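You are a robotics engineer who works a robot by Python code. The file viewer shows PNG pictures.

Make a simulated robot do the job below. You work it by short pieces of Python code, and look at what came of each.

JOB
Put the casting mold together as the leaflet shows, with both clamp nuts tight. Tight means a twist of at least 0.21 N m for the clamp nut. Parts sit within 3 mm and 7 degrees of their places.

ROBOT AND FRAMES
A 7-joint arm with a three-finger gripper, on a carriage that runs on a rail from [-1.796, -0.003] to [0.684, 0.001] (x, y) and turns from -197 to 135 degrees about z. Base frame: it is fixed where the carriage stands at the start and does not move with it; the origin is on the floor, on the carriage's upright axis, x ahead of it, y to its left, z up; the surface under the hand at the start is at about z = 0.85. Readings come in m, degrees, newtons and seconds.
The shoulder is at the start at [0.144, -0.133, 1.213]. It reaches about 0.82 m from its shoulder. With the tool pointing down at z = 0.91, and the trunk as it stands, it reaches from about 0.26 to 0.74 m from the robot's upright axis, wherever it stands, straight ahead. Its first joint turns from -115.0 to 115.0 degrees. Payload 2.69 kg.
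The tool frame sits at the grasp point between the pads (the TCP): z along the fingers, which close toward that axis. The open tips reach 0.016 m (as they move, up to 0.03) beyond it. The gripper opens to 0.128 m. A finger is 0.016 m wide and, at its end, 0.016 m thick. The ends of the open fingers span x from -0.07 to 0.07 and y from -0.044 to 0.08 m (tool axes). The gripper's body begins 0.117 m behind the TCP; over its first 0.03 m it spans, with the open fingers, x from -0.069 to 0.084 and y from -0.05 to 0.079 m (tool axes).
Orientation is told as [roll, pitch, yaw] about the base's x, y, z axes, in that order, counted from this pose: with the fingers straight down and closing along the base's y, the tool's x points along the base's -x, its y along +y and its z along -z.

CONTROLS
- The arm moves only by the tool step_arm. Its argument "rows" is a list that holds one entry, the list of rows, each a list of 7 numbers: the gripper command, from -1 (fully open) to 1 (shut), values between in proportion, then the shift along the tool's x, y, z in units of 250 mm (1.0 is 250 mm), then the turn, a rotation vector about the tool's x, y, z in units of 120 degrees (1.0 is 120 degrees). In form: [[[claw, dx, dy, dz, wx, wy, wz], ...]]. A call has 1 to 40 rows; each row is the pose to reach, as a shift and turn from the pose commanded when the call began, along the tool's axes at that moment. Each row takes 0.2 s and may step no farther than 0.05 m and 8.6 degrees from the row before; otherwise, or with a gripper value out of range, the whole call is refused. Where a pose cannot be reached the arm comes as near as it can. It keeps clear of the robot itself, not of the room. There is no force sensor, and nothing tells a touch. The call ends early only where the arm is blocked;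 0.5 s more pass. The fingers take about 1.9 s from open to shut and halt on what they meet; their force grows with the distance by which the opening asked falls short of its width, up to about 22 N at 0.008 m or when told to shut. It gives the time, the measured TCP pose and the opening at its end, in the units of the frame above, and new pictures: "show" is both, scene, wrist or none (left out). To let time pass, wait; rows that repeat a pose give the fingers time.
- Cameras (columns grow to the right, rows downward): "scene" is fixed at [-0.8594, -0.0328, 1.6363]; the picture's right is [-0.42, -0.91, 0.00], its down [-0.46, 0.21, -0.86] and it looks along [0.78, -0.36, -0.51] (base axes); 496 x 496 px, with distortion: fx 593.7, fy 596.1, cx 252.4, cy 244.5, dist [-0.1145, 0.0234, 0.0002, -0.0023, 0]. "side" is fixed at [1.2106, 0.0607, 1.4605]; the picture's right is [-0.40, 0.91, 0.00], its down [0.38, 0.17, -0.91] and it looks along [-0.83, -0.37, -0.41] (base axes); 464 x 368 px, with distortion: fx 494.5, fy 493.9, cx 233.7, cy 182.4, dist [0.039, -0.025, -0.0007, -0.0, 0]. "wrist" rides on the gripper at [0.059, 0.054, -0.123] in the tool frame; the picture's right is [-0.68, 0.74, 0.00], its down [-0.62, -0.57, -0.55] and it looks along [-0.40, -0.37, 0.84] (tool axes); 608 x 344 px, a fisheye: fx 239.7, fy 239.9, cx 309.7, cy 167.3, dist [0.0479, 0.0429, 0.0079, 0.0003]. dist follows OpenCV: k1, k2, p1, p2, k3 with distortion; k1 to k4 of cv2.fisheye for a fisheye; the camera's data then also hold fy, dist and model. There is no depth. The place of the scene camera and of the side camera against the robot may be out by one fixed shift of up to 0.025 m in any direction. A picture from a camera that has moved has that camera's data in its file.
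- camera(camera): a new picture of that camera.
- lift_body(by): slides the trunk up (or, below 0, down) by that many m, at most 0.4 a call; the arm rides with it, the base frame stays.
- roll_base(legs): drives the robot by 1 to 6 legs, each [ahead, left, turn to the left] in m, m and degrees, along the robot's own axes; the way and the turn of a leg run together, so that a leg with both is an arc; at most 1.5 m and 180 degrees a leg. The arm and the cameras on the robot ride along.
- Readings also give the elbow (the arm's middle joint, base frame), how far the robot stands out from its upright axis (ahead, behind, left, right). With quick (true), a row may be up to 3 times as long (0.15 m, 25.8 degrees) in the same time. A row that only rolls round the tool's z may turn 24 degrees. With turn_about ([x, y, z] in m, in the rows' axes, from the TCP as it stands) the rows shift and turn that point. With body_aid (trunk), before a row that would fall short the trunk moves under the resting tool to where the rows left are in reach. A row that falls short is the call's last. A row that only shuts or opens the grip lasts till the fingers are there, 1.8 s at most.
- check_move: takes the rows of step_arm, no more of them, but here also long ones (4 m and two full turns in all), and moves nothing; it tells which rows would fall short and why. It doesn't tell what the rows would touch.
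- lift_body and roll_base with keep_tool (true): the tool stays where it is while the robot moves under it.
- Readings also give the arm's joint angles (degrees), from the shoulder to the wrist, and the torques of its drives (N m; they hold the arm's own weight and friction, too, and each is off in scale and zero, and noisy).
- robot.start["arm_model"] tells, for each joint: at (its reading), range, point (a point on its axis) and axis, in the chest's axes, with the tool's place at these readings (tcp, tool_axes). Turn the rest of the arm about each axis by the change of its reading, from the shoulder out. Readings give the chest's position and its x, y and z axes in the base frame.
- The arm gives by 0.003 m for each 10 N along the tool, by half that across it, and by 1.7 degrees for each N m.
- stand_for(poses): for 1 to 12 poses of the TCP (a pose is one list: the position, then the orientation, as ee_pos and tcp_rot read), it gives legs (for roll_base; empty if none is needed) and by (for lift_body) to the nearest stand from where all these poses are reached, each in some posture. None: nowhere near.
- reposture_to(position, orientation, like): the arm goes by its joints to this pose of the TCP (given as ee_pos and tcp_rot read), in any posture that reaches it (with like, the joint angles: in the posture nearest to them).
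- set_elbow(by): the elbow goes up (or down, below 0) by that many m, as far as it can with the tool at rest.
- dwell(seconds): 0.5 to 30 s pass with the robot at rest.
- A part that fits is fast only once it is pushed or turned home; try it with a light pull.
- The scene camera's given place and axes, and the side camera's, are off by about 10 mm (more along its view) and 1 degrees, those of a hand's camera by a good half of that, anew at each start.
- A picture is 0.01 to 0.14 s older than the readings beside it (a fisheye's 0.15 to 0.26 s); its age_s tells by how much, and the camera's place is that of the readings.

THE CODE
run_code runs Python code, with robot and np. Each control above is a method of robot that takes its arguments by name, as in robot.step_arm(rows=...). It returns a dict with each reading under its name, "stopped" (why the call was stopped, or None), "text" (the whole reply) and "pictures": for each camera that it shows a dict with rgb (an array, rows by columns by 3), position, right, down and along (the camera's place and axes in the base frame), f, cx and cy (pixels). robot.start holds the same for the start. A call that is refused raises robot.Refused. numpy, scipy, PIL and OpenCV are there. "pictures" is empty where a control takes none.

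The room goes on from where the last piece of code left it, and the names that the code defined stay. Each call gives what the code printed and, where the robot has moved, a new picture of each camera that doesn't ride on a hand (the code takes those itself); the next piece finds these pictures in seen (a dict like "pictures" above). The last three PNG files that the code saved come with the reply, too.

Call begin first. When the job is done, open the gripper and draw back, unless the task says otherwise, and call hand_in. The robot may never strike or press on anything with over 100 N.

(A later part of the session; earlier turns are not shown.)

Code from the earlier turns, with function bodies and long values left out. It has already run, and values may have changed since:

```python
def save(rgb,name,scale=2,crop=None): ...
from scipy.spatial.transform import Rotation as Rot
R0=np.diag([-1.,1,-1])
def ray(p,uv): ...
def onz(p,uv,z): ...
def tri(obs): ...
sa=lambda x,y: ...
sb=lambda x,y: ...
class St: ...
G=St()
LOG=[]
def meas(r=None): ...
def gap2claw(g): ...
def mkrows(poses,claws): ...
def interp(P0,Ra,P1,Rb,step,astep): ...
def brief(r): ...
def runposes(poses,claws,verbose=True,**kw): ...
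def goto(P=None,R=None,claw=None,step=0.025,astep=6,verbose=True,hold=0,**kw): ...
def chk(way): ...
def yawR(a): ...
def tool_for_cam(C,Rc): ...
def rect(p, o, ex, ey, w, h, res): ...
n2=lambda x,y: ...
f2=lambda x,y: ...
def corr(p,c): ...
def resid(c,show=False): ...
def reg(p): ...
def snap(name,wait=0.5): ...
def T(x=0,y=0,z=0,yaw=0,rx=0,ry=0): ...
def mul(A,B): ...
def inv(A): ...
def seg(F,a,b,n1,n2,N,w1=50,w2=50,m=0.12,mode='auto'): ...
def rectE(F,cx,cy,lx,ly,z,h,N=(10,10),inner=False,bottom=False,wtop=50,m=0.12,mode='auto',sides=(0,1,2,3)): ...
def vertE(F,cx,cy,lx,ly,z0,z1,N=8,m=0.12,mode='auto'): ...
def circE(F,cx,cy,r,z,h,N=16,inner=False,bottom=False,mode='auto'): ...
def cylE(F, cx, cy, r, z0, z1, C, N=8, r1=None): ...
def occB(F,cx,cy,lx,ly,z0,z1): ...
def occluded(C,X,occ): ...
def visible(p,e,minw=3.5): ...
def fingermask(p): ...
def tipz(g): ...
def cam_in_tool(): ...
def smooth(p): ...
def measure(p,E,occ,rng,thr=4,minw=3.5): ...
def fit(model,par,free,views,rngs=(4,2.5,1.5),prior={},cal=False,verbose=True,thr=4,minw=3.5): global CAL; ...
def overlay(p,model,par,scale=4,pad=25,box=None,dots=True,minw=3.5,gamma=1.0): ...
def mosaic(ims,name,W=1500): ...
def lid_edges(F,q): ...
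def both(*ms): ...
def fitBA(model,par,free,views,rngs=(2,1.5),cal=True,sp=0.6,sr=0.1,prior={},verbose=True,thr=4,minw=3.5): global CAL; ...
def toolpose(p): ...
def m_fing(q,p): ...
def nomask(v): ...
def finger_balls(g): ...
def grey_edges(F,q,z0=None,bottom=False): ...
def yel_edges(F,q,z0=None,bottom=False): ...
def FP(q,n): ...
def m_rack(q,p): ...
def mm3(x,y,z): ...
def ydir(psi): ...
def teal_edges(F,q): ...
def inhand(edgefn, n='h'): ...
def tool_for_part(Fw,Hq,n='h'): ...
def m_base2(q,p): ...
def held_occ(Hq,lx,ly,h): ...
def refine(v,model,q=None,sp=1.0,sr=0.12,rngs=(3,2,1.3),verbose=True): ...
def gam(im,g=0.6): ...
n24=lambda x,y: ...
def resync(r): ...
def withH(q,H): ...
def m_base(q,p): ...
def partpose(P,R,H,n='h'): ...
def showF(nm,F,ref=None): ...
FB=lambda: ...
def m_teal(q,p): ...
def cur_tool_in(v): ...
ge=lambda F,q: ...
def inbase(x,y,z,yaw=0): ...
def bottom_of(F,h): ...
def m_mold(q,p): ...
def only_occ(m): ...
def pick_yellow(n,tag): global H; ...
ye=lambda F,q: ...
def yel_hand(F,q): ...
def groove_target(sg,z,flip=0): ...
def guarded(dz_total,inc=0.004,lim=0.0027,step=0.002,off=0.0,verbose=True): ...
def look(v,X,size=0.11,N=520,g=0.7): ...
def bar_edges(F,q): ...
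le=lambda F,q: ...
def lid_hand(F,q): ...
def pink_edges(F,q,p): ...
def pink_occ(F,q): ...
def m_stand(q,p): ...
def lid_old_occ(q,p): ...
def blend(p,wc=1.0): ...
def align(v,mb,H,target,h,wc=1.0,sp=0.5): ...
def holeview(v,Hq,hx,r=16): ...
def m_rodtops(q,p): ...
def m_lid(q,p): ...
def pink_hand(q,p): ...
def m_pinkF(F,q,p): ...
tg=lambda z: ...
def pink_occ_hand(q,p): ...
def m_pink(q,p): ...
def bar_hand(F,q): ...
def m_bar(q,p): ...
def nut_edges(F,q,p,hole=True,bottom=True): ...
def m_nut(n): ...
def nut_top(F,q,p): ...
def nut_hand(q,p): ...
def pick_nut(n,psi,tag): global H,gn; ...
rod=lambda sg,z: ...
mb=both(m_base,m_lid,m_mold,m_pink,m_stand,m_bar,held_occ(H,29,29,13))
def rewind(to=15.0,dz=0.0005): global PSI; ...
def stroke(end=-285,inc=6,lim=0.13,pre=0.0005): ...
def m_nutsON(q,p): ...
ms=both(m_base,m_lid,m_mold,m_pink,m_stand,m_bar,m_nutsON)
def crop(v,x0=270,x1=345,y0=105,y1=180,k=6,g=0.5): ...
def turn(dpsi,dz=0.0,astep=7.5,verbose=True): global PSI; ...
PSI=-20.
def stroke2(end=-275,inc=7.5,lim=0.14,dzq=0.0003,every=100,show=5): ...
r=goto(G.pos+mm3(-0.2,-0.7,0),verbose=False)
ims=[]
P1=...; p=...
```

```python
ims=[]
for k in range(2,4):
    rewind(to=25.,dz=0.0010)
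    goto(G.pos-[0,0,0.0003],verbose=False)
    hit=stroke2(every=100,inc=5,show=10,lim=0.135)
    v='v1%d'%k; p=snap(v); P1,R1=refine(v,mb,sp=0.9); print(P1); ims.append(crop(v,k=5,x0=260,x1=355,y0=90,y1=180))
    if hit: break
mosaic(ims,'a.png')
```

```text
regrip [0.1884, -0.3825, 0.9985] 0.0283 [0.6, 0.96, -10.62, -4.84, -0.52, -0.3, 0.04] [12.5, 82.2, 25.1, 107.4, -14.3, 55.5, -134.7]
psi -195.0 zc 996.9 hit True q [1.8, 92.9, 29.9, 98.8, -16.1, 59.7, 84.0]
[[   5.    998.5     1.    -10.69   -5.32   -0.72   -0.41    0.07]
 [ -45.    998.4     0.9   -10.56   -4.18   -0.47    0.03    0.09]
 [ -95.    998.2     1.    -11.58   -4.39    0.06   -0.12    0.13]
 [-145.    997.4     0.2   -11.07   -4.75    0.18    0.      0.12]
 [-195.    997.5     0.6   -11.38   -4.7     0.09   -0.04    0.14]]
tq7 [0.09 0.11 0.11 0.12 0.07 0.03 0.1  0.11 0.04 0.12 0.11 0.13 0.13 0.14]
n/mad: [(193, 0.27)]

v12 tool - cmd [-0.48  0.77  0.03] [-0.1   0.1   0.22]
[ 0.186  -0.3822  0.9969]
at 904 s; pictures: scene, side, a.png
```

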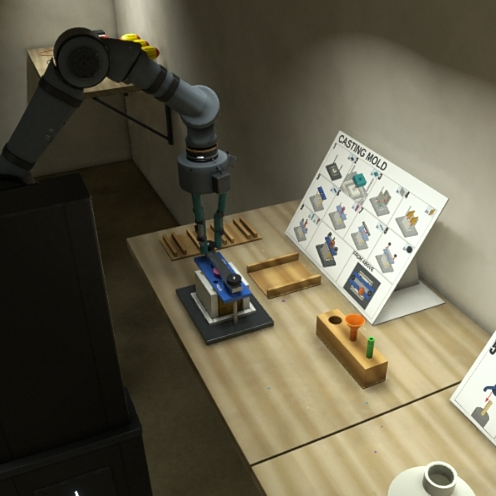

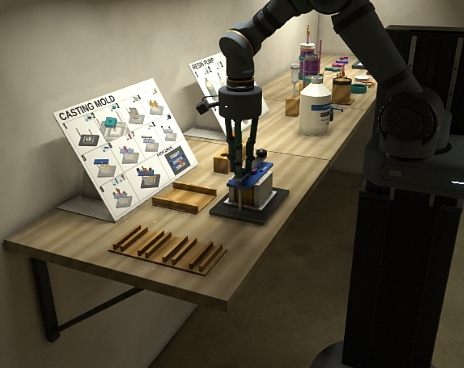

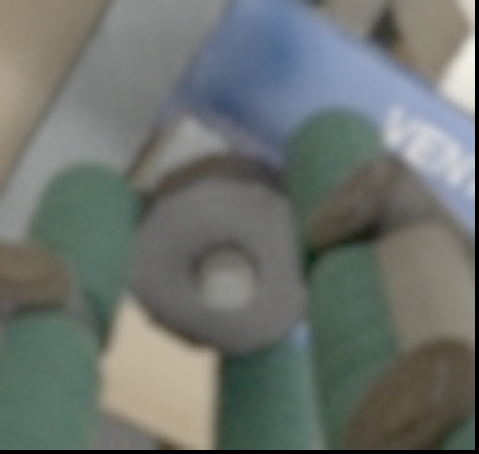

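```python
L=[(np.round(Rot.from_matrix(l[1]@R0.T).as_euler('xyz',degrees=True)[2]),l[2]['joint torques'][6]) for l in LOG[-47:]]
print([x[1] for x in L])
hit=stroke2(end=-275,every=1000,inc=3,show=3,lim=0.20)
p=snap('v13'); save(gam(p['rgb'],0.7),'a.png')
```

```text
[0.0, 0.03, 0.08, 0.06, 0.07, 0.07, 0.03, 0.1, 0.07, 0.08, 0.08, 0.06, 0.08, 0.08, 0.09, 0.11, 0.08, 0.06, 0.07, 0.07, 0.07, 0.02, 0.08, 0.08, 0.09, 0.13, 0.06, 0.04, -0.01, 0.08, 0.07, 0.09, 0.09, 0.11, 0.11, 0.12, 0.07, 0.03, 0.1, 0.11, 0.04, 0.12, 0.0, 0.11, 0.13, 0.13, 0.14]
psi -234.0 zc 996.9 hit True q [1.0, 93.7, 30.5, 97.7, -16.3, 60.6, 122.7]
[[-198.    997.5     0.6   -11.19   -4.75   -0.06    0.16    0.13]
 [-207.    997.4     0.5   -11.21   -4.66    0.      0.27    0.18]
 [-216.    997.4     0.5   -11.53   -4.4     0.1     0.17    0.19]
 [-225.    997.4     0.5   -11.82   -5.91   -0.09   -0.47    0.15]
 [-234.    997.3     0.4   -12.73   -6.18   -0.05   -0.49    0.22]]
tq7 [0.13 0.14 0.14 0.18 0.11 0.17 0.19 0.15 0.16 0.15 0.19 0.14 0.22]
at 911 s; pictures: scene, side, a.png
```

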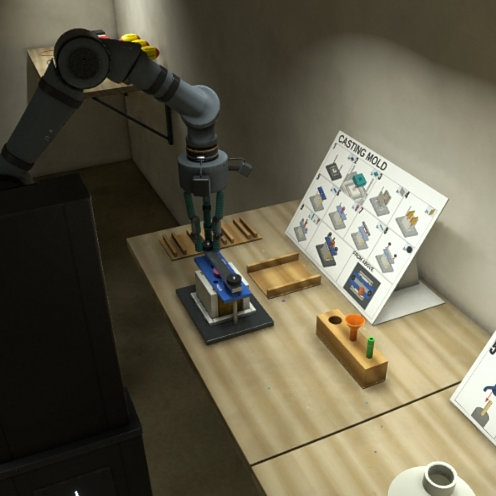

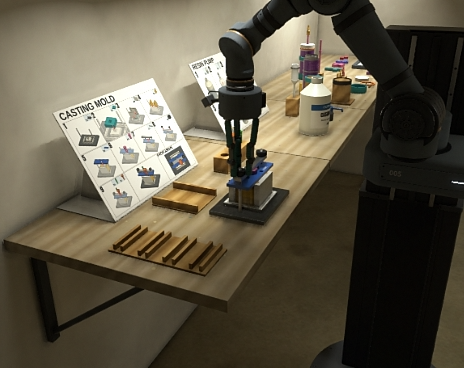

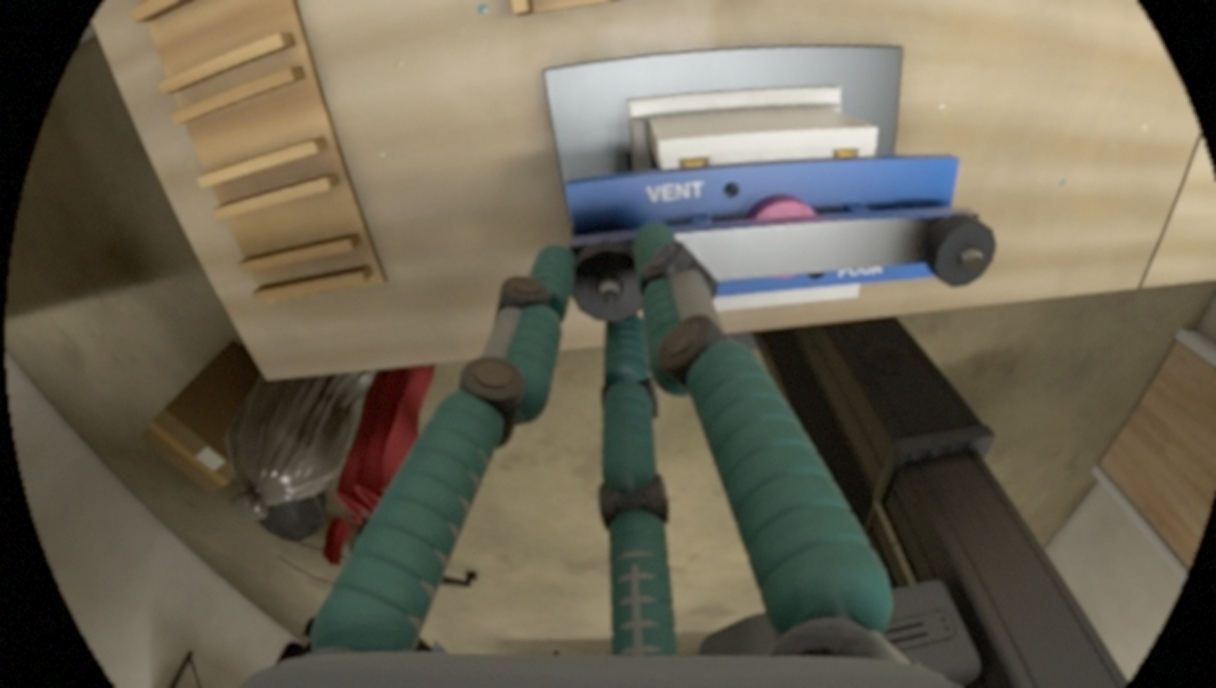

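```python
def to_nut(sg,psi,z=0.9975,dxy=(0,0)):
    global PSI
    goto(claw=gap2claw(0.042),verbose=False)
    goto([G.pos[0],G.pos[1],1.035],step=0.01,verbose=False)
    turn(psi-PSI,astep=8,verbose=False)
    P=rod(sg,0)[0]+mm3(dxy[0],dxy[1],0)
    goto([P[0],P[1],1.035],step=0.02); goto([P[0],P[1],1.006],step=0.008); goto([P[0],P[1],z],step=0.003)
to_nut(-1,5.)
p=snap('w0'); blend(p); P1,R1=refine('w0',ms,sp=0.7); print(P1, rod(-1,0)[0], G.last['joint torques'])
save(gam(p['rgb'],0.7),'a.png')
```

```text
t=922.1 pos [0.0426, -0.3836, 1.0352] rot [-0.1, -0.2, 4.8] gap 0.0423 err(mm) [ 0.2 -0.5  0.2] q [37.2, 79.5, 15.8, 109.9, -16.8, 63.6, -139.1]  
t=923.2 pos [0.0433, -0.3826, 1.0075] rot [-0.1, 0.0, 4.9] gap 0.0423 err(mm) [0.9 0.5 1.5] q [35.8, 81.0, 19.2, 112.6, -14.7, 56.2, -136.8]  
t=924.1 pos [0.0419, -0.3825, 0.9973] rot [-0.2, 0.0, 4.9] gap 0.0423 err(mm) [-0.5  0.6 -0.2] q [35.4, 81.4, 20.4, 113.2, -14.0, 54.0, -136.2]  
n/mad: [(159, 0.2)]

w0 tool - cmd [ 0.76 -0.62 -0.5 ] [-0.24 -0.03 -0.1 ]
[ 0.0431 -0.3838  0.997 ] [ 0.0424 -0.3831  0.    ] [-0.05, 0.12, -9.53, -4.35, -0.03, 0.05, 0.0]
at 925 s; pictures: scene, side, a.png
```

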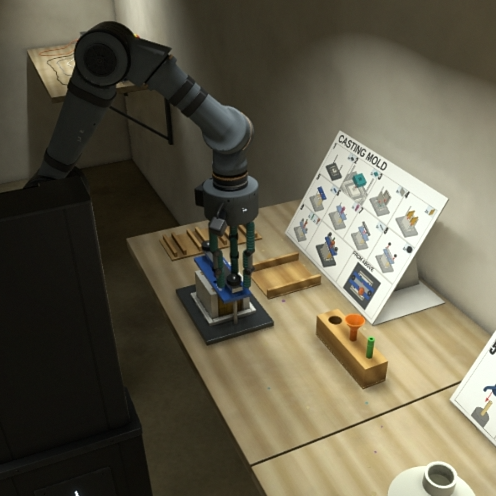

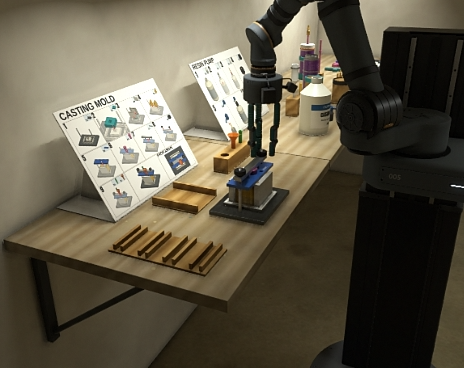

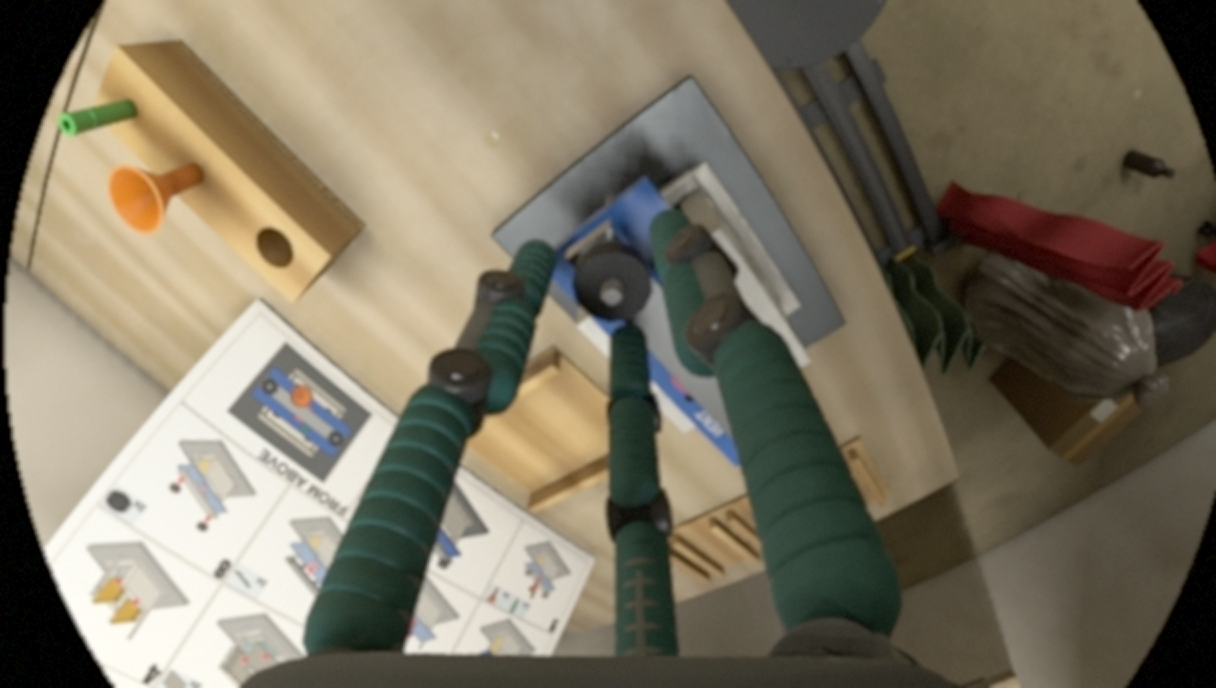

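```python
r=goto(claw=1); print(r['joint torques'])
n0=len(LOG)
hit=stroke2(end=-290,every=150,inc=4,show=6,lim=0.21)
print([l[2]['joint torques'][6] for l in LOG[n0:]])
p=snap('w1'); P1,R1=refine('w1',mb,sp=0.9); print(P1); save(gam(p['rgb'],0.7),'a.png')
```

```text
t=925.4 pos [0.0427, -0.3821, 0.998] rot [-0.1, 0.0, 4.9] gap 0.0286 err(mm) [0.3 1.  0.5] q [35.4, 81.4, 20.4, 113.3, -14.1, 54.1, -136.1]  
[-0.02, -0.34, -9.71, -5.13, 0.09, -0.17, -0.01]
psi -7.0 zc 997.5 hit True q [34.9, 81.9, 20.7, 112.8, -14.2, 54.4, -125.0]
[[ -7.   998.     0.5   -9.46  -5.36   0.15  -0.4    0.24]]
tq7 [0.21 0.21 0.24]
[0.21, 0.21, 0.24]
n/mad: [(170, 0.38)]

w1 tool - cmd [ 0.23  1.34 -0.08] [-0.2  -0.16  0.38]
[ 0.0426 -0.3818  0.9974]
at 927 s; pictures: scene, side, a.png
```

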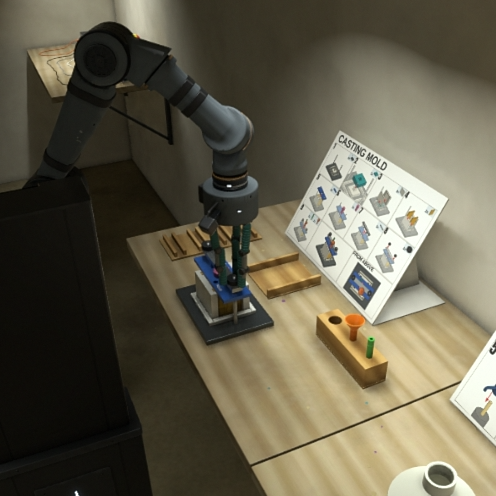

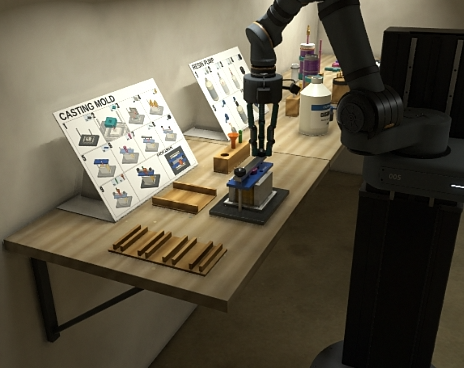

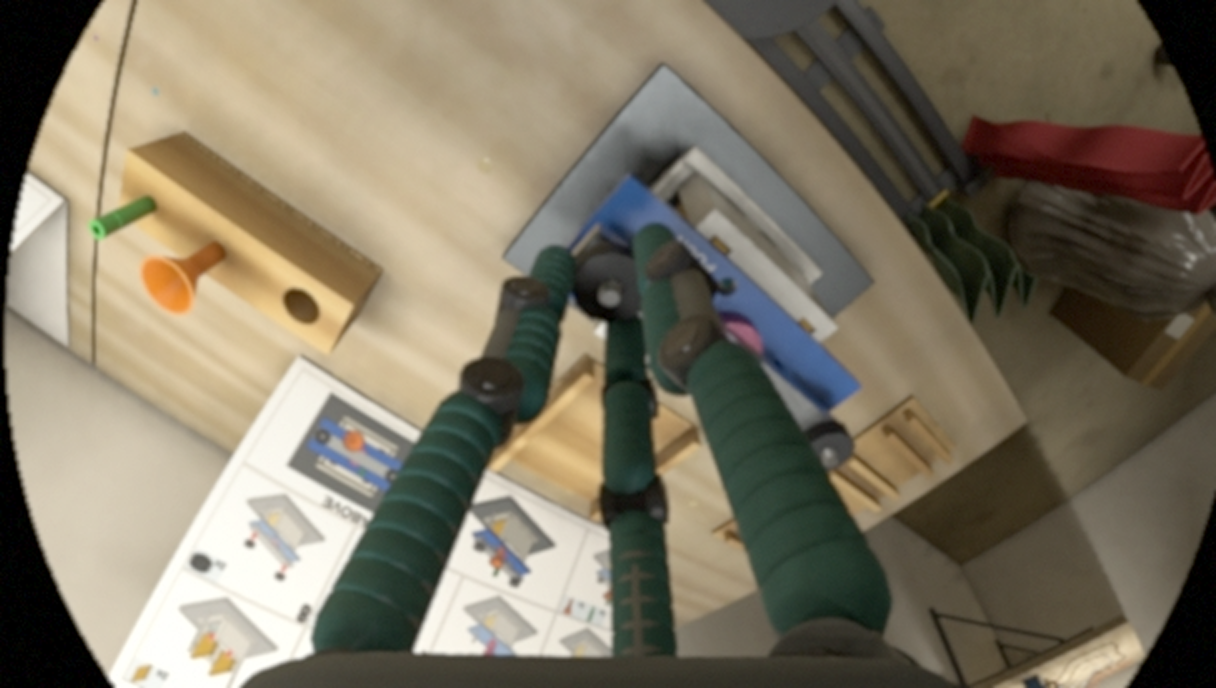

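```python
def tighten(end,lim,inc=3):
    log=[]; cnt=0
    while PSI>end+0.01:
        r,e=turn(-min(inc,PSI-end),verbose=False)
        ye=(r['tcp_rot'][2]-PSI+180)%360-180
        log.append([PSI,ye,r['finger_gap']*1000,e[2]]+r['joint torques'][2:])
        if np.mean([l[-1] for l in log[-2:]])>lim: break
    log=np.array(log); print(np.round(log,2)); return log
lg=tighten(-100,0.32)
p=snap('w2'); save(gam(p['rgb'],0.7),'a.png')
```

```text
[[-10.     0.5   28.6    0.5   -9.81  -5.5    0.12  -0.34   0.25]
 [-13.     0.5   28.6    0.5   -9.64  -5.84   0.16  -0.37   0.25]
 [-16.     0.3   28.6    0.5   -9.73  -5.85   0.03  -0.43   0.26]
 [-19.     0.4   28.6    0.5   -9.98  -5.51   0.13  -0.72   0.28]
 [-22.     0.8   28.6    0.5   -9.58  -5.77   0.11  -0.42   0.25]
 [-25.     0.5   28.6    0.5   -9.9   -5.8    0.2   -0.54   0.27]
 [-28.     0.8   28.6    0.5  -10.08  -5.58   0.3   -0.63   0.25]
 [-31.     0.7   28.6    0.5   -9.92  -5.78   0.15  -0.52   0.25]
 [-34.     0.6   28.6    0.5   -9.96  -5.91   0.24  -0.53   0.3 ]
 [-37.     0.5   28.6    0.5  -10.27  -5.64   0.31  -0.66   0.29]
 [-40.     0.6   28.6    0.5  -10.17  -5.68   0.38  -0.63   0.31]
 [-43.     0.6   28.1    0.5   -9.95  -5.62  -0.2   -0.63   0.27]
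 [-46.     1.1   27.1    0.5  -10.03  -5.62  -0.16  -0.63   0.29]
 [-49.     1.    27.1    0.5  -10.08  -5.71  -0.05  -0.56   0.27]
 [-52.     0.5   27.1    0.5   -9.99  -5.49  -0.24  -0.59   0.31]
 [-55.     0.8   27.1    0.5   -9.82  -5.99  -0.13  -0.52   0.29]
 [-58.     0.8   27.1    0.5   -9.97  -5.78  -0.09  -0.5    0.35]
 [-61.     0.7   27.1    0.5   -9.91  -5.91  -0.32  -0.56   0.33]]
at 937 s; pictures: scene, side, a.png
```

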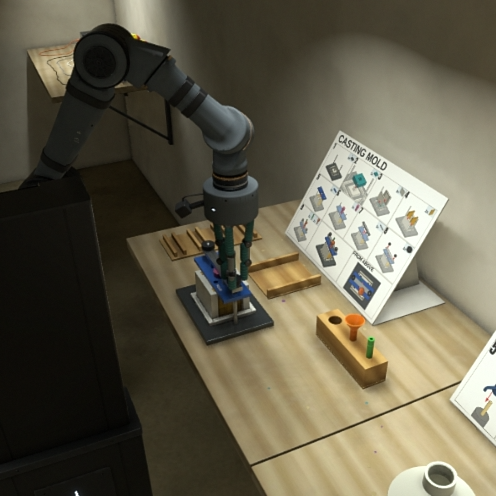

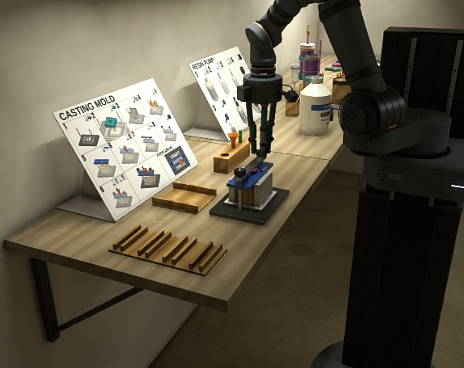

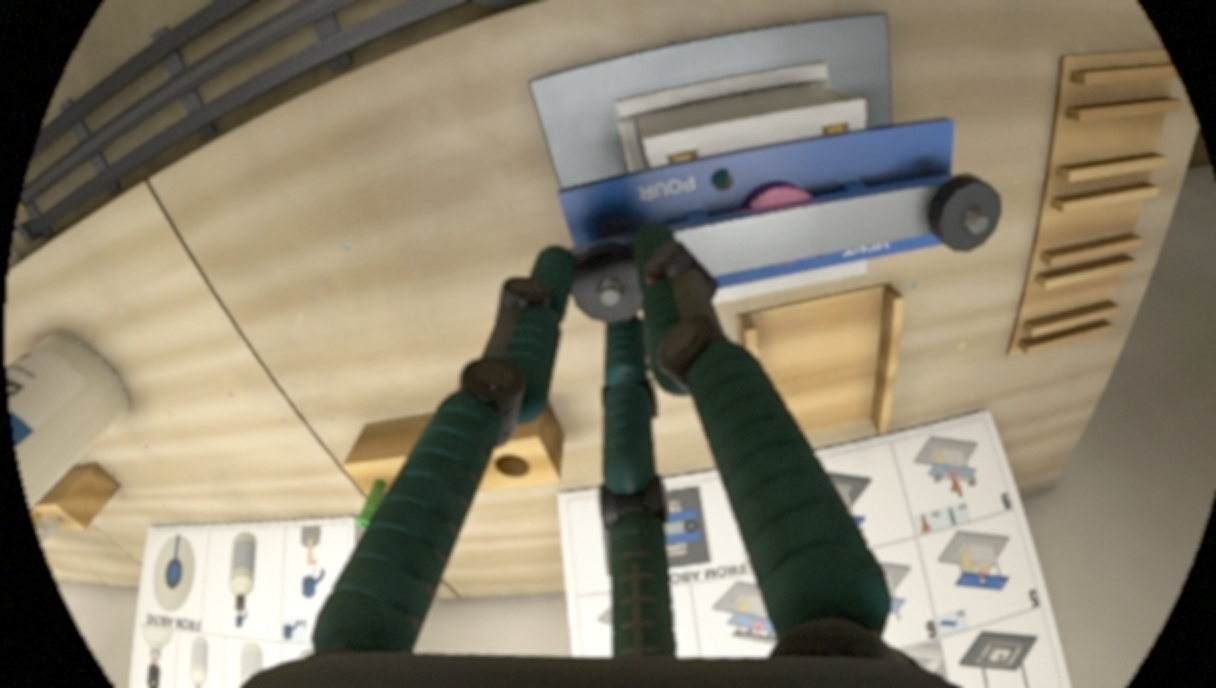

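```python
lg=tighten(-130,0.385)
p=snap('w3'); blend(p); P1,R1=refine('w3',mb,sp=0.9); print(P1); save(gam(p['rgb'],0.7),'a.png')
```

```text
[[ -64.      0.7    27.5     0.5   -10.24   -5.78    0.     -0.68    0.33]
 [ -67.      0.8    27.2     0.5    -9.96   -5.98   -0.08   -0.65    0.37]
 [ -70.      0.9    27.7     0.5   -10.24   -5.78   -0.11   -0.52    0.31]
 [ -73.      0.4    28.1    -0.4   -10.29   -5.54   -0.23   -0.55    0.15]
 [ -76.      0.8    28.1    -0.5   -10.27   -4.73   -0.15   -0.15    0.26]
 [ -79.      0.9    28.1    -0.5    -9.9    -4.67   -0.27   -0.08    0.35]
 [ -82.      0.8    28.1    -0.5    -9.79   -4.78   -0.29   -0.04    0.34]
 [ -85.      0.8    28.1    -0.5    -9.87   -5.11   -0.3    -0.02    0.39]
 [ -88.      0.8    28.1    -0.5   -10.85   -5.4    -0.2     0.      0.32]
 [ -91.      0.8    28.1    -0.5    -9.71   -4.84   -0.34   -0.05    0.3 ]
 [ -94.      0.9    28.1    -0.5   -10.15   -4.6    -0.32   -0.19    0.4 ]
 [ -97.      0.7    28.1    -0.5    -9.97   -4.53    0.02    0.24    0.25]
 [-100.      0.5    28.7    -0.9    -9.94   -4.54    0.15    0.25    0.16]
 [-103.      0.7    28.7    -0.9    -9.56   -4.74    0.24    0.26    0.21]
 [-106.      0.7    28.7    -0.9    -9.78   -4.71    0.21    0.31    0.34]
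 [-109.      1.     28.7    -0.9    -9.78   -4.62    0.39    0.25    0.39]
 [-112.      0.9    28.7    -0.6    -9.81   -4.59    0.42    0.24    0.35]
 [-115.      0.7    28.7    -0.6    -9.95   -4.8     0.44    0.31    0.38]
 [-118.      0.7    28.7    -0.6    -9.88   -4.58    0.48    0.26    0.38]
 [-121.      1.     28.7    -0.6   -10.17   -4.44    0.5     0.04    0.45]]
n/mad: [(270, 0.28)]

w3 tool - cmd [0.08 1.25 1.6 ] [0.17 0.2  0.51]
[ 0.0424 -0.3819  0.9991]
at 946 s; pictures: scene, side, a.png
```

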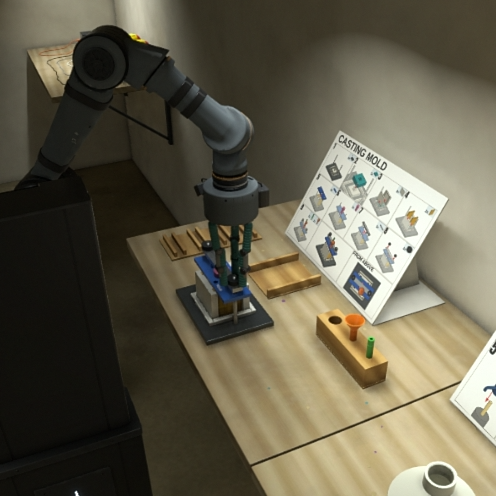

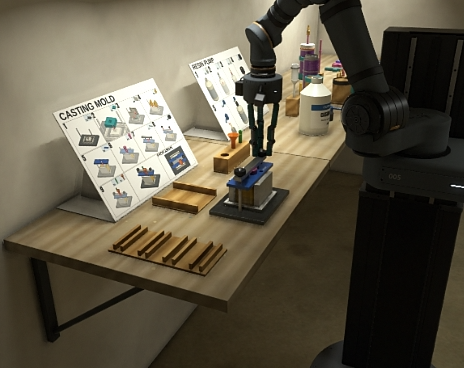

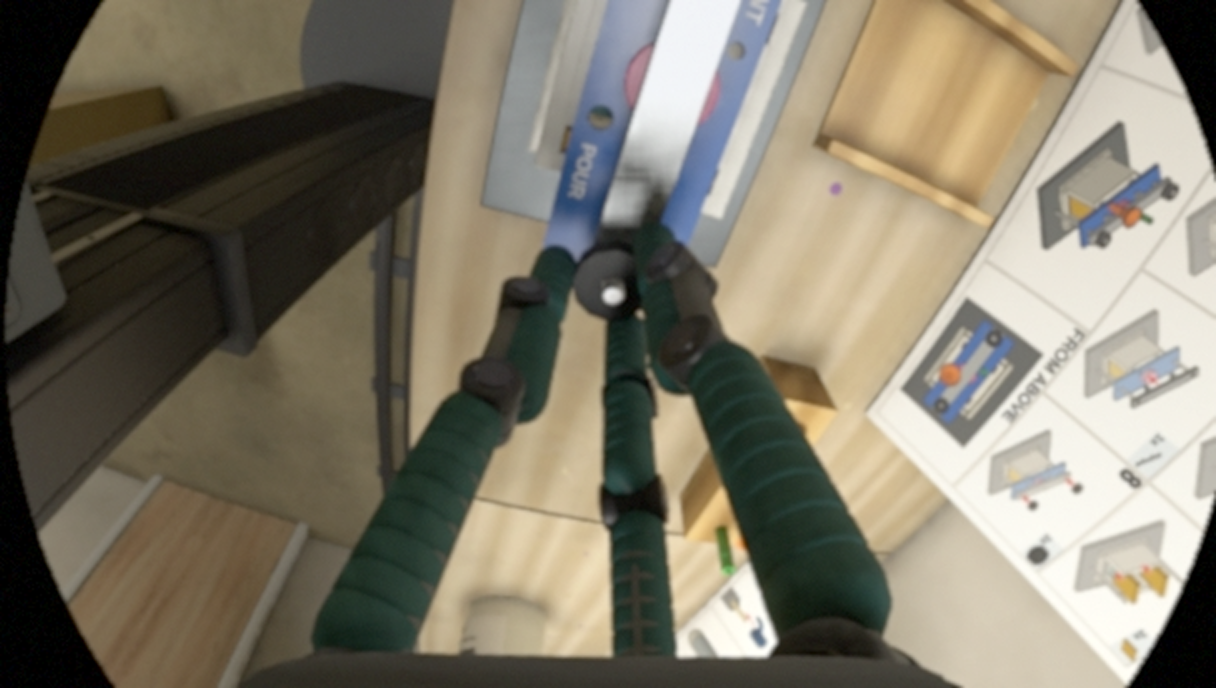

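```python
r,e=turn(1.0)
to_nut(1,15.,z=0.9965,dxy=(0,0.1))
p=snap('w4'); blend(p); P1,R1=refine('w4',ms,sp=0.7); print(P1, rod(1,0)[0], G.last['joint torques'])
r=goto(claw=1); print(r['joint torques'])
lg=tighten(-120,0.37)
p=snap('w5'); save(gam(p['rgb'],0.7),'a.png')
```

```text
psi -120.0 zc 997.5 z 996.9 [-0.5  0.3 -0.6] yawerr -0.3 [0.28, -0.27, -9.84, -4.61, -0.16, 0.2, -0.14] q7 -11.6 0.0287
t=954.3 pos [0.1868, -0.3818, 1.0345] rot [0.2, 0.0, 15.0] gap 0.0414 err(mm) [ 0.3  0.8 -0.5] q [21.8, 71.6, 16.5, 109.2, -17.4, 63.9, -125.7]  
t=955.4 pos [0.1872, -0.3825, 1.0052] rot [0.2, -0.1, 15.0] gap 0.0414 err(mm) [ 0.7  0.1 -0.8] q [20.7, 73.0, 20.1, 111.7, -15.0, 56.6, -123.8]  
t=956.4 pos [0.186, -0.3816, 0.995] rot [0.2, -0.1, 15.0] gap 0.0414 err(mm) [-0.5  1.  -1.5] q [20.2, 73.6, 21.2, 112.6, -14.3, 54.2, -123.2]  
n/mad: [(274, 0.29)]

w4 tool - cmd [-0.28  0.89  0.75] [ 0.04 -0.06 -0.09]
[ 0.1862 -0.3817  0.9972] [ 0.1865 -0.3827  0.    ] [-0.06, 0.02, -9.89, -4.33, -0.02, 0.06, -0.01]
t=957.7 pos [0.1856, -0.3838, 0.9973] rot [0.1, 0.0, 15.0] gap 0.0284 err(mm) [-0.9 -1.2  0.8] q [20.2, 73.6, 21.1, 112.5, -14.3, 54.1, -123.1]  
[-0.81, -0.25, -9.21, -3.64, 0.21, 0.48, 0.01]
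[[ 12.     0.7   28.4    0.7   -9.06  -3.6    0.26   0.77   0.24]
 [  9.     0.4   28.4    0.7   -9.1   -3.3    0.35   0.85   0.2 ]
 [  6.     0.4   28.4    0.7   -9.68  -3.97   0.37   0.31   0.27]
 [  3.     0.5   28.4    0.7   -9.33  -4.5    0.05   0.31   0.21]
 [  0.     0.4   28.4    0.7   -9.48  -4.43   0.21   0.28   0.26]
 [ -3.     0.5   28.4    0.7   -9.4   -4.29   0.25   0.34   0.26]
 [ -6.     0.5   28.4    0.7   -9.69  -4.31   0.2    0.22   0.25]
 [ -9.     0.3   28.4    0.7   -9.82  -4.2   -0.01   0.05   0.24]
 [-12.     0.4   28.4    0.7   -9.4   -4.62   0.19   0.35   0.28]
 [-15.     0.5   28.4    0.7   -9.85  -4.58   0.29   0.27   0.28]
 [-18.     0.5   28.4    0.6   -9.74  -4.38   0.26   0.4    0.27]
 [-21.     0.3   28.4    0.6   -9.66  -4.33   0.13   0.17   0.28]
 [-24.     0.7   28.4   -0.2   -9.64  -4.42   0.41   0.41   0.22]
 [-27.     0.4   28.4   -0.2   -9.86  -4.23   0.35   0.2    0.29]
 [-30.     0.4   28.4   -0.2  -10.01  -4.62   0.15   0.1    0.31]
 [-33.     0.7   28.4   -0.2   -9.86  -4.59   0.11   0.22   0.27]
 [-36.     0.5   28.4   -0.2   -9.68  -4.73   0.16   0.22   0.26]
 [-39.     0.5   28.4   -0.2   -9.91  -4.41   0.26   0.     0.27]
 [-42.     0.6   28.4   -0.2   -9.89  -4.35   0.07   0.14   0.32]
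 [-45.     0.5   28.4   -0.2  -10.04  -4.51   0.18   0.21   0.28]
 [-48.     0.9   28.4   -0.2   -9.97  -4.45   0.33   0.24   0.31]
 [-51.     0.8   28.4   -0.2   -9.62  -4.56   0.16   0.3    0.25]
 [-54.     0.6   28.4   -0.2   -9.82  -4.43   0.06   0.24   0.27]
 [-57.     0.5   28.4   -0.2   -9.61  -4.72   0.19   0.29   0.32]
 [-60.     0.9   28.4   -0.7   -9.74  -4.51   0.23   0.38   0.36]
 [-63.     1.    28.4   -0.7   -9.77  -4.34   0.21   0.31   0.42]]
at 972 s; pictures: scene, side, a.png
```

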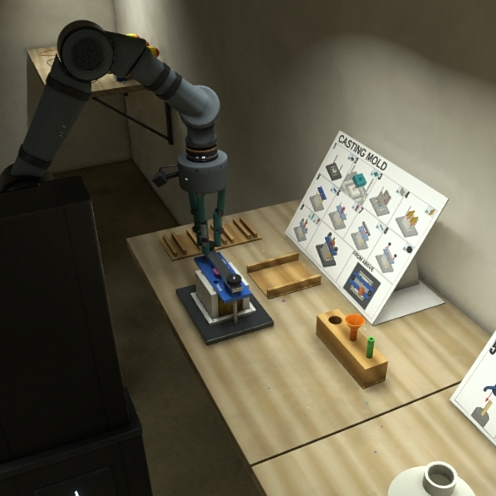

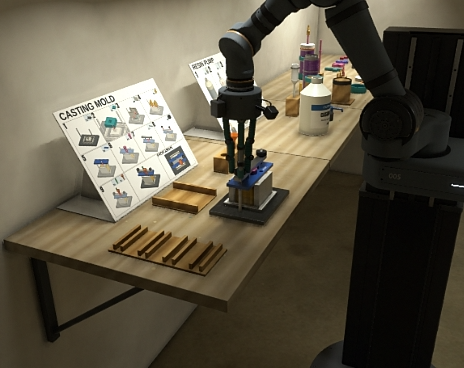

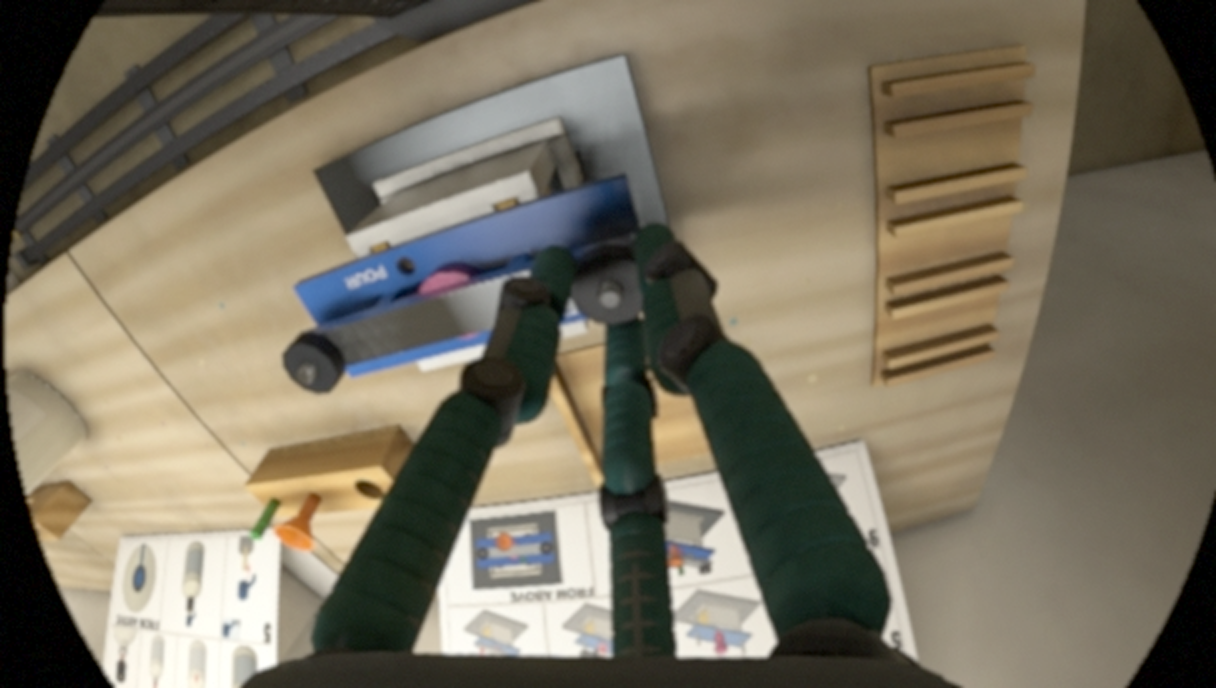

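```python
lg=tighten(-125,0.47)
p=snap('w6'); blend(p); P1,R1=refine('w6',mb,sp=0.9); print(P1); save(gam(p['rgb'],0.7),'a.png')
```

```text
[[ -66.      1.1    27.8    -0.7    -9.89   -4.57   -0.43    0.15    0.41]
 [ -69.      0.8    28.5    -0.5    -9.95   -4.29   -0.45   -0.15    0.2 ]
 [ -72.      1.     28.5    -0.5    -9.78   -4.16   -0.25    0.33    0.32]
 [ -75.      0.7    28.5    -0.2    -9.73   -4.15   -0.15    0.3     0.33]
 [ -78.      0.9    28.5    -0.2   -10.1    -3.3    -0.05    0.64    0.4 ]
 [ -81.      1.1    28.5    -0.2    -9.65   -3.63    0.      0.75    0.4 ]
 [ -84.      0.5    29.     -0.9    -9.47   -3.28   -0.08    0.69    0.27]
 [ -87.      0.9    29.     -0.9    -9.7    -3.68    0.39    1.05    0.38]
 [ -90.      1.1    29.     -0.9    -9.66   -3.6     0.59    0.97    0.45]
 [ -93.      0.6    29.     -0.7   -10.37   -3.99    0.41    0.3     0.36]
 [ -96.      0.9    29.     -0.8   -10.04   -4.32    0.32    0.19    0.41]
 [ -99.      0.7    28.3    -0.8   -10.32   -5.05    0.09   -0.13    0.39]
 [-102.      1.     28.3    -1.6   -10.5    -4.47    0.17    0.05    0.43]
 [-105.      1.2    28.3    -1.6   -10.09   -4.73    0.17    0.32    0.44]
 [-108.      0.8    28.3    -0.2    -9.82   -4.25   -0.24    0.4     0.41]
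 [-111.      0.9    27.6    -0.2   -10.     -4.08   -0.21    0.36    0.36]
 [-114.      0.8    28.5    -0.2    -9.81   -4.19   -0.14    0.43    0.34]
 [-117.      1.1    28.1    -1.2   -10.74   -4.57   -0.06    0.41    0.46]
 [-120.      1.4    28.1    -1.2   -10.96   -4.45    0.09    0.43    0.57]]
n/mad: [(187, 0.18)]

w6 tool - cmd [ 0.32 -0.7  -0.64] [-0.11  0.01  0.87]
[ 0.1868 -0.3833  0.9959]
at 981 s; pictures: scene, side, a.png
```

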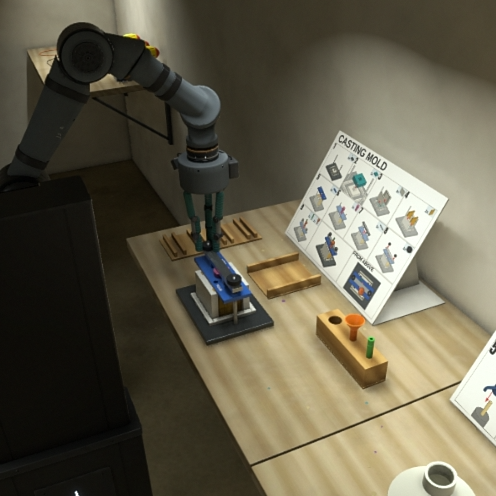

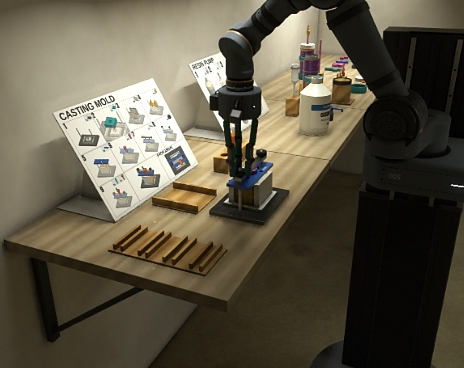

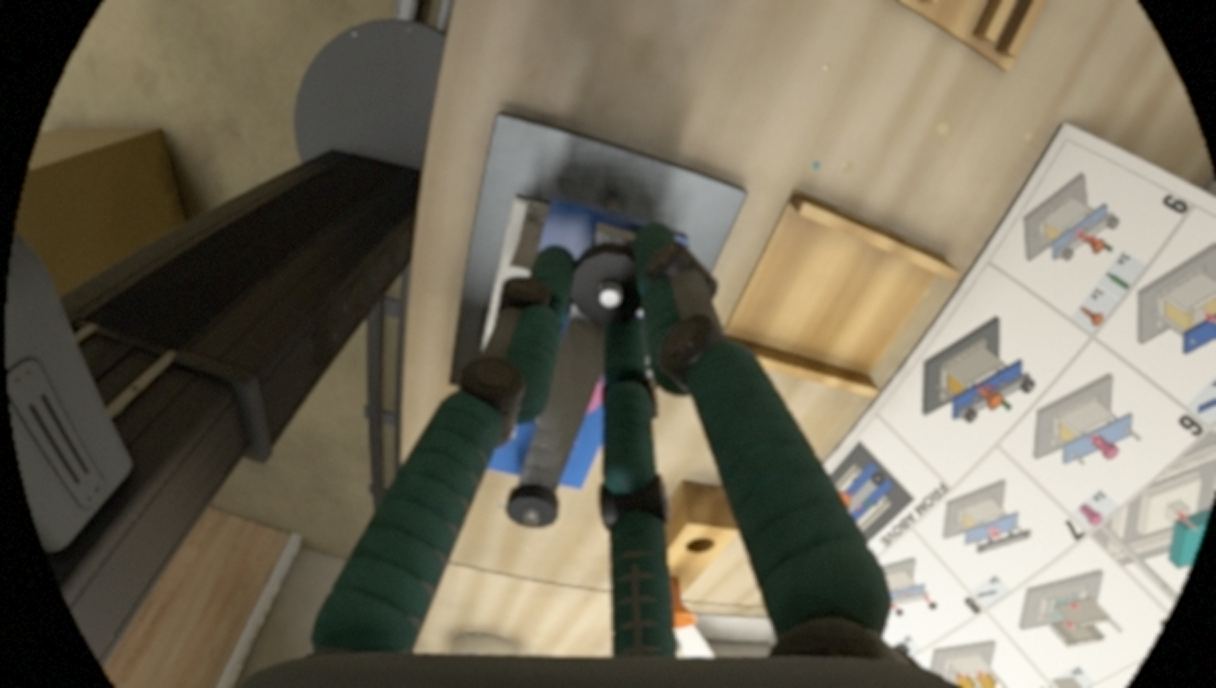

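```python
r,e=turn(0.8)
to_nut(-1,0.,z=0.9968,dxy=(0,0.5))
r=goto(claw=1); print(r['joint torques'])
lg=tighten(-45,0.44,inc=2)
p=snap('w7'); blend(p); P1,R1=refine('w7',mb,sp=0.9); print(P1); save(gam(p['rgb'],0.7),'a.png')
```

```text
psi -119.2 zc 996.5 z 995.3 [ 1.4  0.2 -1.2] yawerr 0.0 [0.36, 1.34, -11.0, -4.11, -0.39, 0.66, 0.07] q7 9.4 0.0281
t=988.6 pos [0.0417, -0.3837, 1.0345] rot [-0.1, -0.2, -0.2] gap 0.0416 err(mm) [-0.7 -1.1 -0.5] q [37.1, 79.6, 15.6, 110.0, -17.0, 63.6, -133.9]  
t=989.7 pos [0.0433, -0.3825, 1.0063] rot [0.0, -0.1, -0.3] gap 0.0416 err(mm) [0.9 0.1 0.3] q [35.6, 80.9, 19.2, 112.4, -15.0, 56.5, -131.4]  
t=990.8 pos [0.0427, -0.3827, 0.9979] rot [-0.3, -0.1, -0.3] gap 0.0416 err(mm) [ 0.3 -0.1  1.1] q [35.2, 81.4, 20.3, 113.2, -14.3, 54.1, -130.9]  
t=991.5 pos [0.0428, -0.3823, 0.9978] rot [-0.1, 0.0, -0.1] gap 0.0283 err(mm) [0.4 0.3 1. ] q [35.2, 81.4, 20.3, 113.3, -14.3, 54.1, -131.0]  
[-0.21, 0.23, -9.96, -4.24, 0.04, -0.09, -0.02]
[[ -2.     0.9   28.3    1.    -9.38  -4.66   0.17   0.19   0.31]
 [ -4.     1.    28.3   -0.4   -9.3   -4.73   0.28   0.25   0.4 ]
 [ -6.     0.9   28.3   -0.4   -9.25  -4.61   0.24   0.25   0.36]
 [ -8.     1.    28.3   -0.4   -9.17  -4.58   0.27   0.34   0.48]
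 [-10.     0.6   28.    -0.4   -9.54  -5.39   0.22  -0.27   0.31]
 [-12.     0.7   28.6   -0.4   -9.48  -5.62  -0.06  -0.36   0.36]
 [-14.     0.8   28.6   -0.4   -9.77  -5.54   0.17  -0.38   0.39]
 [-16.     0.9   28.6    1.4   -9.82  -5.25  -0.08  -0.38   0.44]
 [-18.     0.9   28.6    1.4   -9.52  -5.4   -0.04  -0.34   0.39]
 [-20.     1.1   28.6    1.4   -9.7   -5.41  -0.07  -0.39   0.5 ]]
n/mad: [(182, 0.43)]

w7 tool - cmd [0.84 0.65 0.14] [-0.18 -0.2   0.66]
[ 0.0432 -0.382   0.9969]
at 996 s; pictures: scene, side, a.png
```

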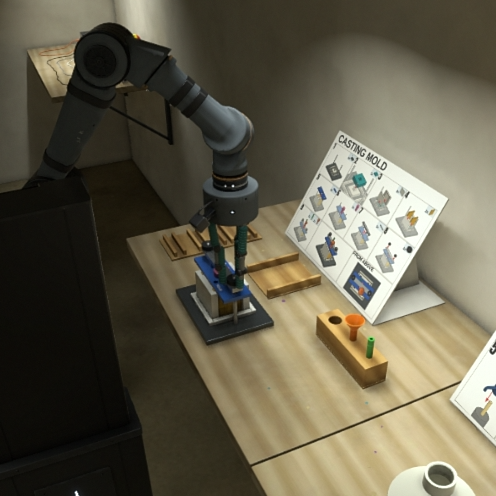

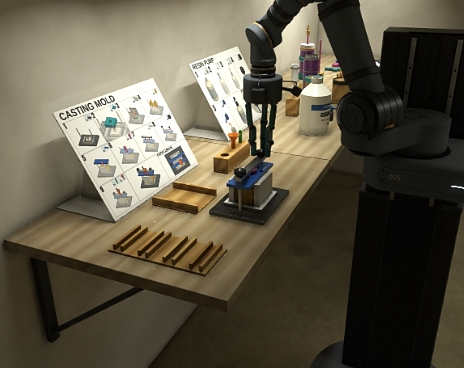

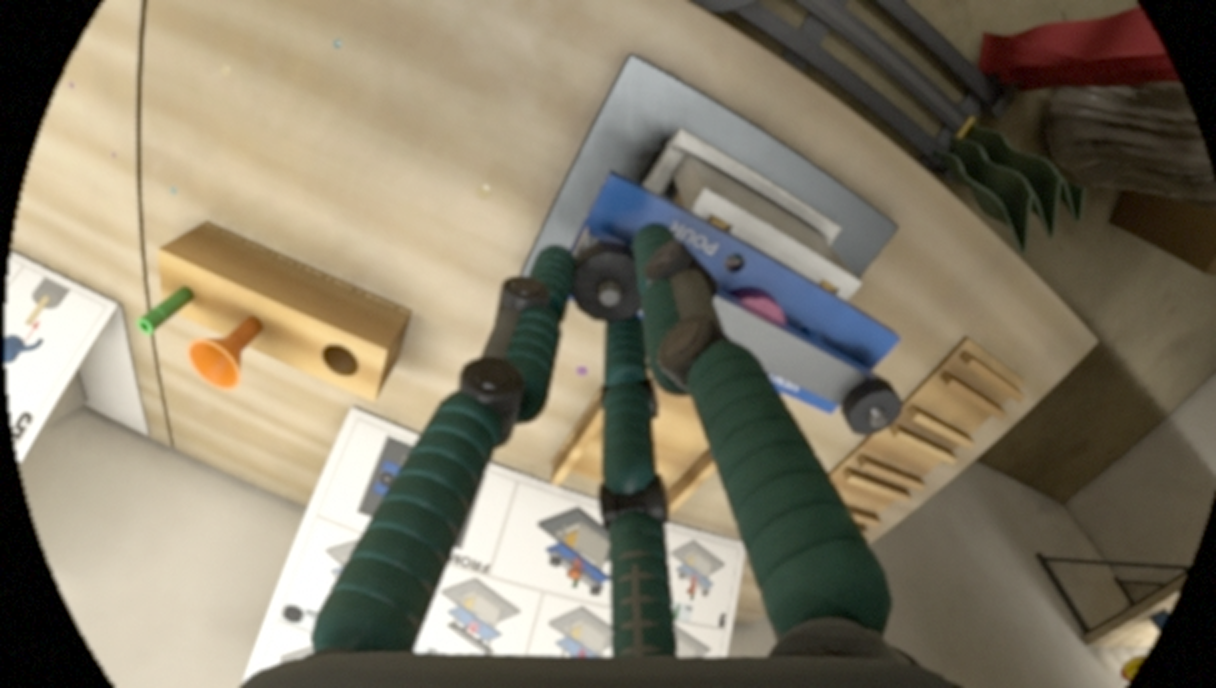

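```python
r,e=turn(0.7)
goto(claw=gap2claw(0.042),verbose=False)
goto([G.pos[0],G.pos[1],1.04],step=0.01,verbose=False)
goto(claw=gap2claw(0.10),verbose=False)
ims=[]
def mv(x,y,z,psi,**k):
    global PSI
    P0=G.pos.copy(); P=np.array([x,y,z],float); n=int(max(1,np.ceil(np.linalg.norm(P-P0)/k.get('step',0.02)),np.ceil(abs(psi-PSI)/8)))
    r=runposes([(P0+(P-P0)*i/n,yawR(PSI+(psi-PSI)*i/n)) for i in range(1,n+1)],[k.get('claw',G.claw)]*n,verbose=k.get('verbose',True)); PSI=float(psi)
    if 'short' in r['text']: print(r['text']); raise RuntimeError('fell short')
    return r
for v,(x,y,z,a) in dict(x0=(0.114,-0.425,1.03,-47),x1=(0.07,-0.383,1.03,-137),x2=(0.114,-0.34,1.03,-227)).items():
    mv(x,y,z,a); p=snap(v); blend(p); ims.append(look(v,inbase(0,0,945)[0],size=0.105,N=700))
mosaic(ims,'a.png')
```

```text
psi -19.3 zc 996.8 z 998.2 [1.1 0.6 1.4] yawerr -0.1 [1.85, 0.71, -9.69, -5.32, -0.41, -0.64, 0.03] q7 -112.3 0.0286
t=1001.3 pos [0.114, -0.4264, 1.031] rot [0.0, 0.3, -47.2] gap 0.1002 err(mm) [ 0.  -1.4  1. ] q [30.7, 72.5, 22.1, 100.9, -18.6, 67.1, -74.3]  
t=1004.5 pos [0.0697, -0.384, 1.0302] rot [0.2, 0.0, -137.3] gap 0.1002 err(mm) [-0.3 -1.   0.2] q [26.2, 86.7, 19.3, 105.6, -17.3, 64.5, 6.6]  
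t=1007.9 pos [0.1138, -0.3397, 1.0291] rot [0.1, 0.3, 132.6] gap 0.1002 err(mm) [-0.2  0.3 -0.9] q [15.4, 93.0, 14.5, 112.9, -16.3, 61.2, 102.2]
at 1008 s; pictures: scene, side, a.png
```

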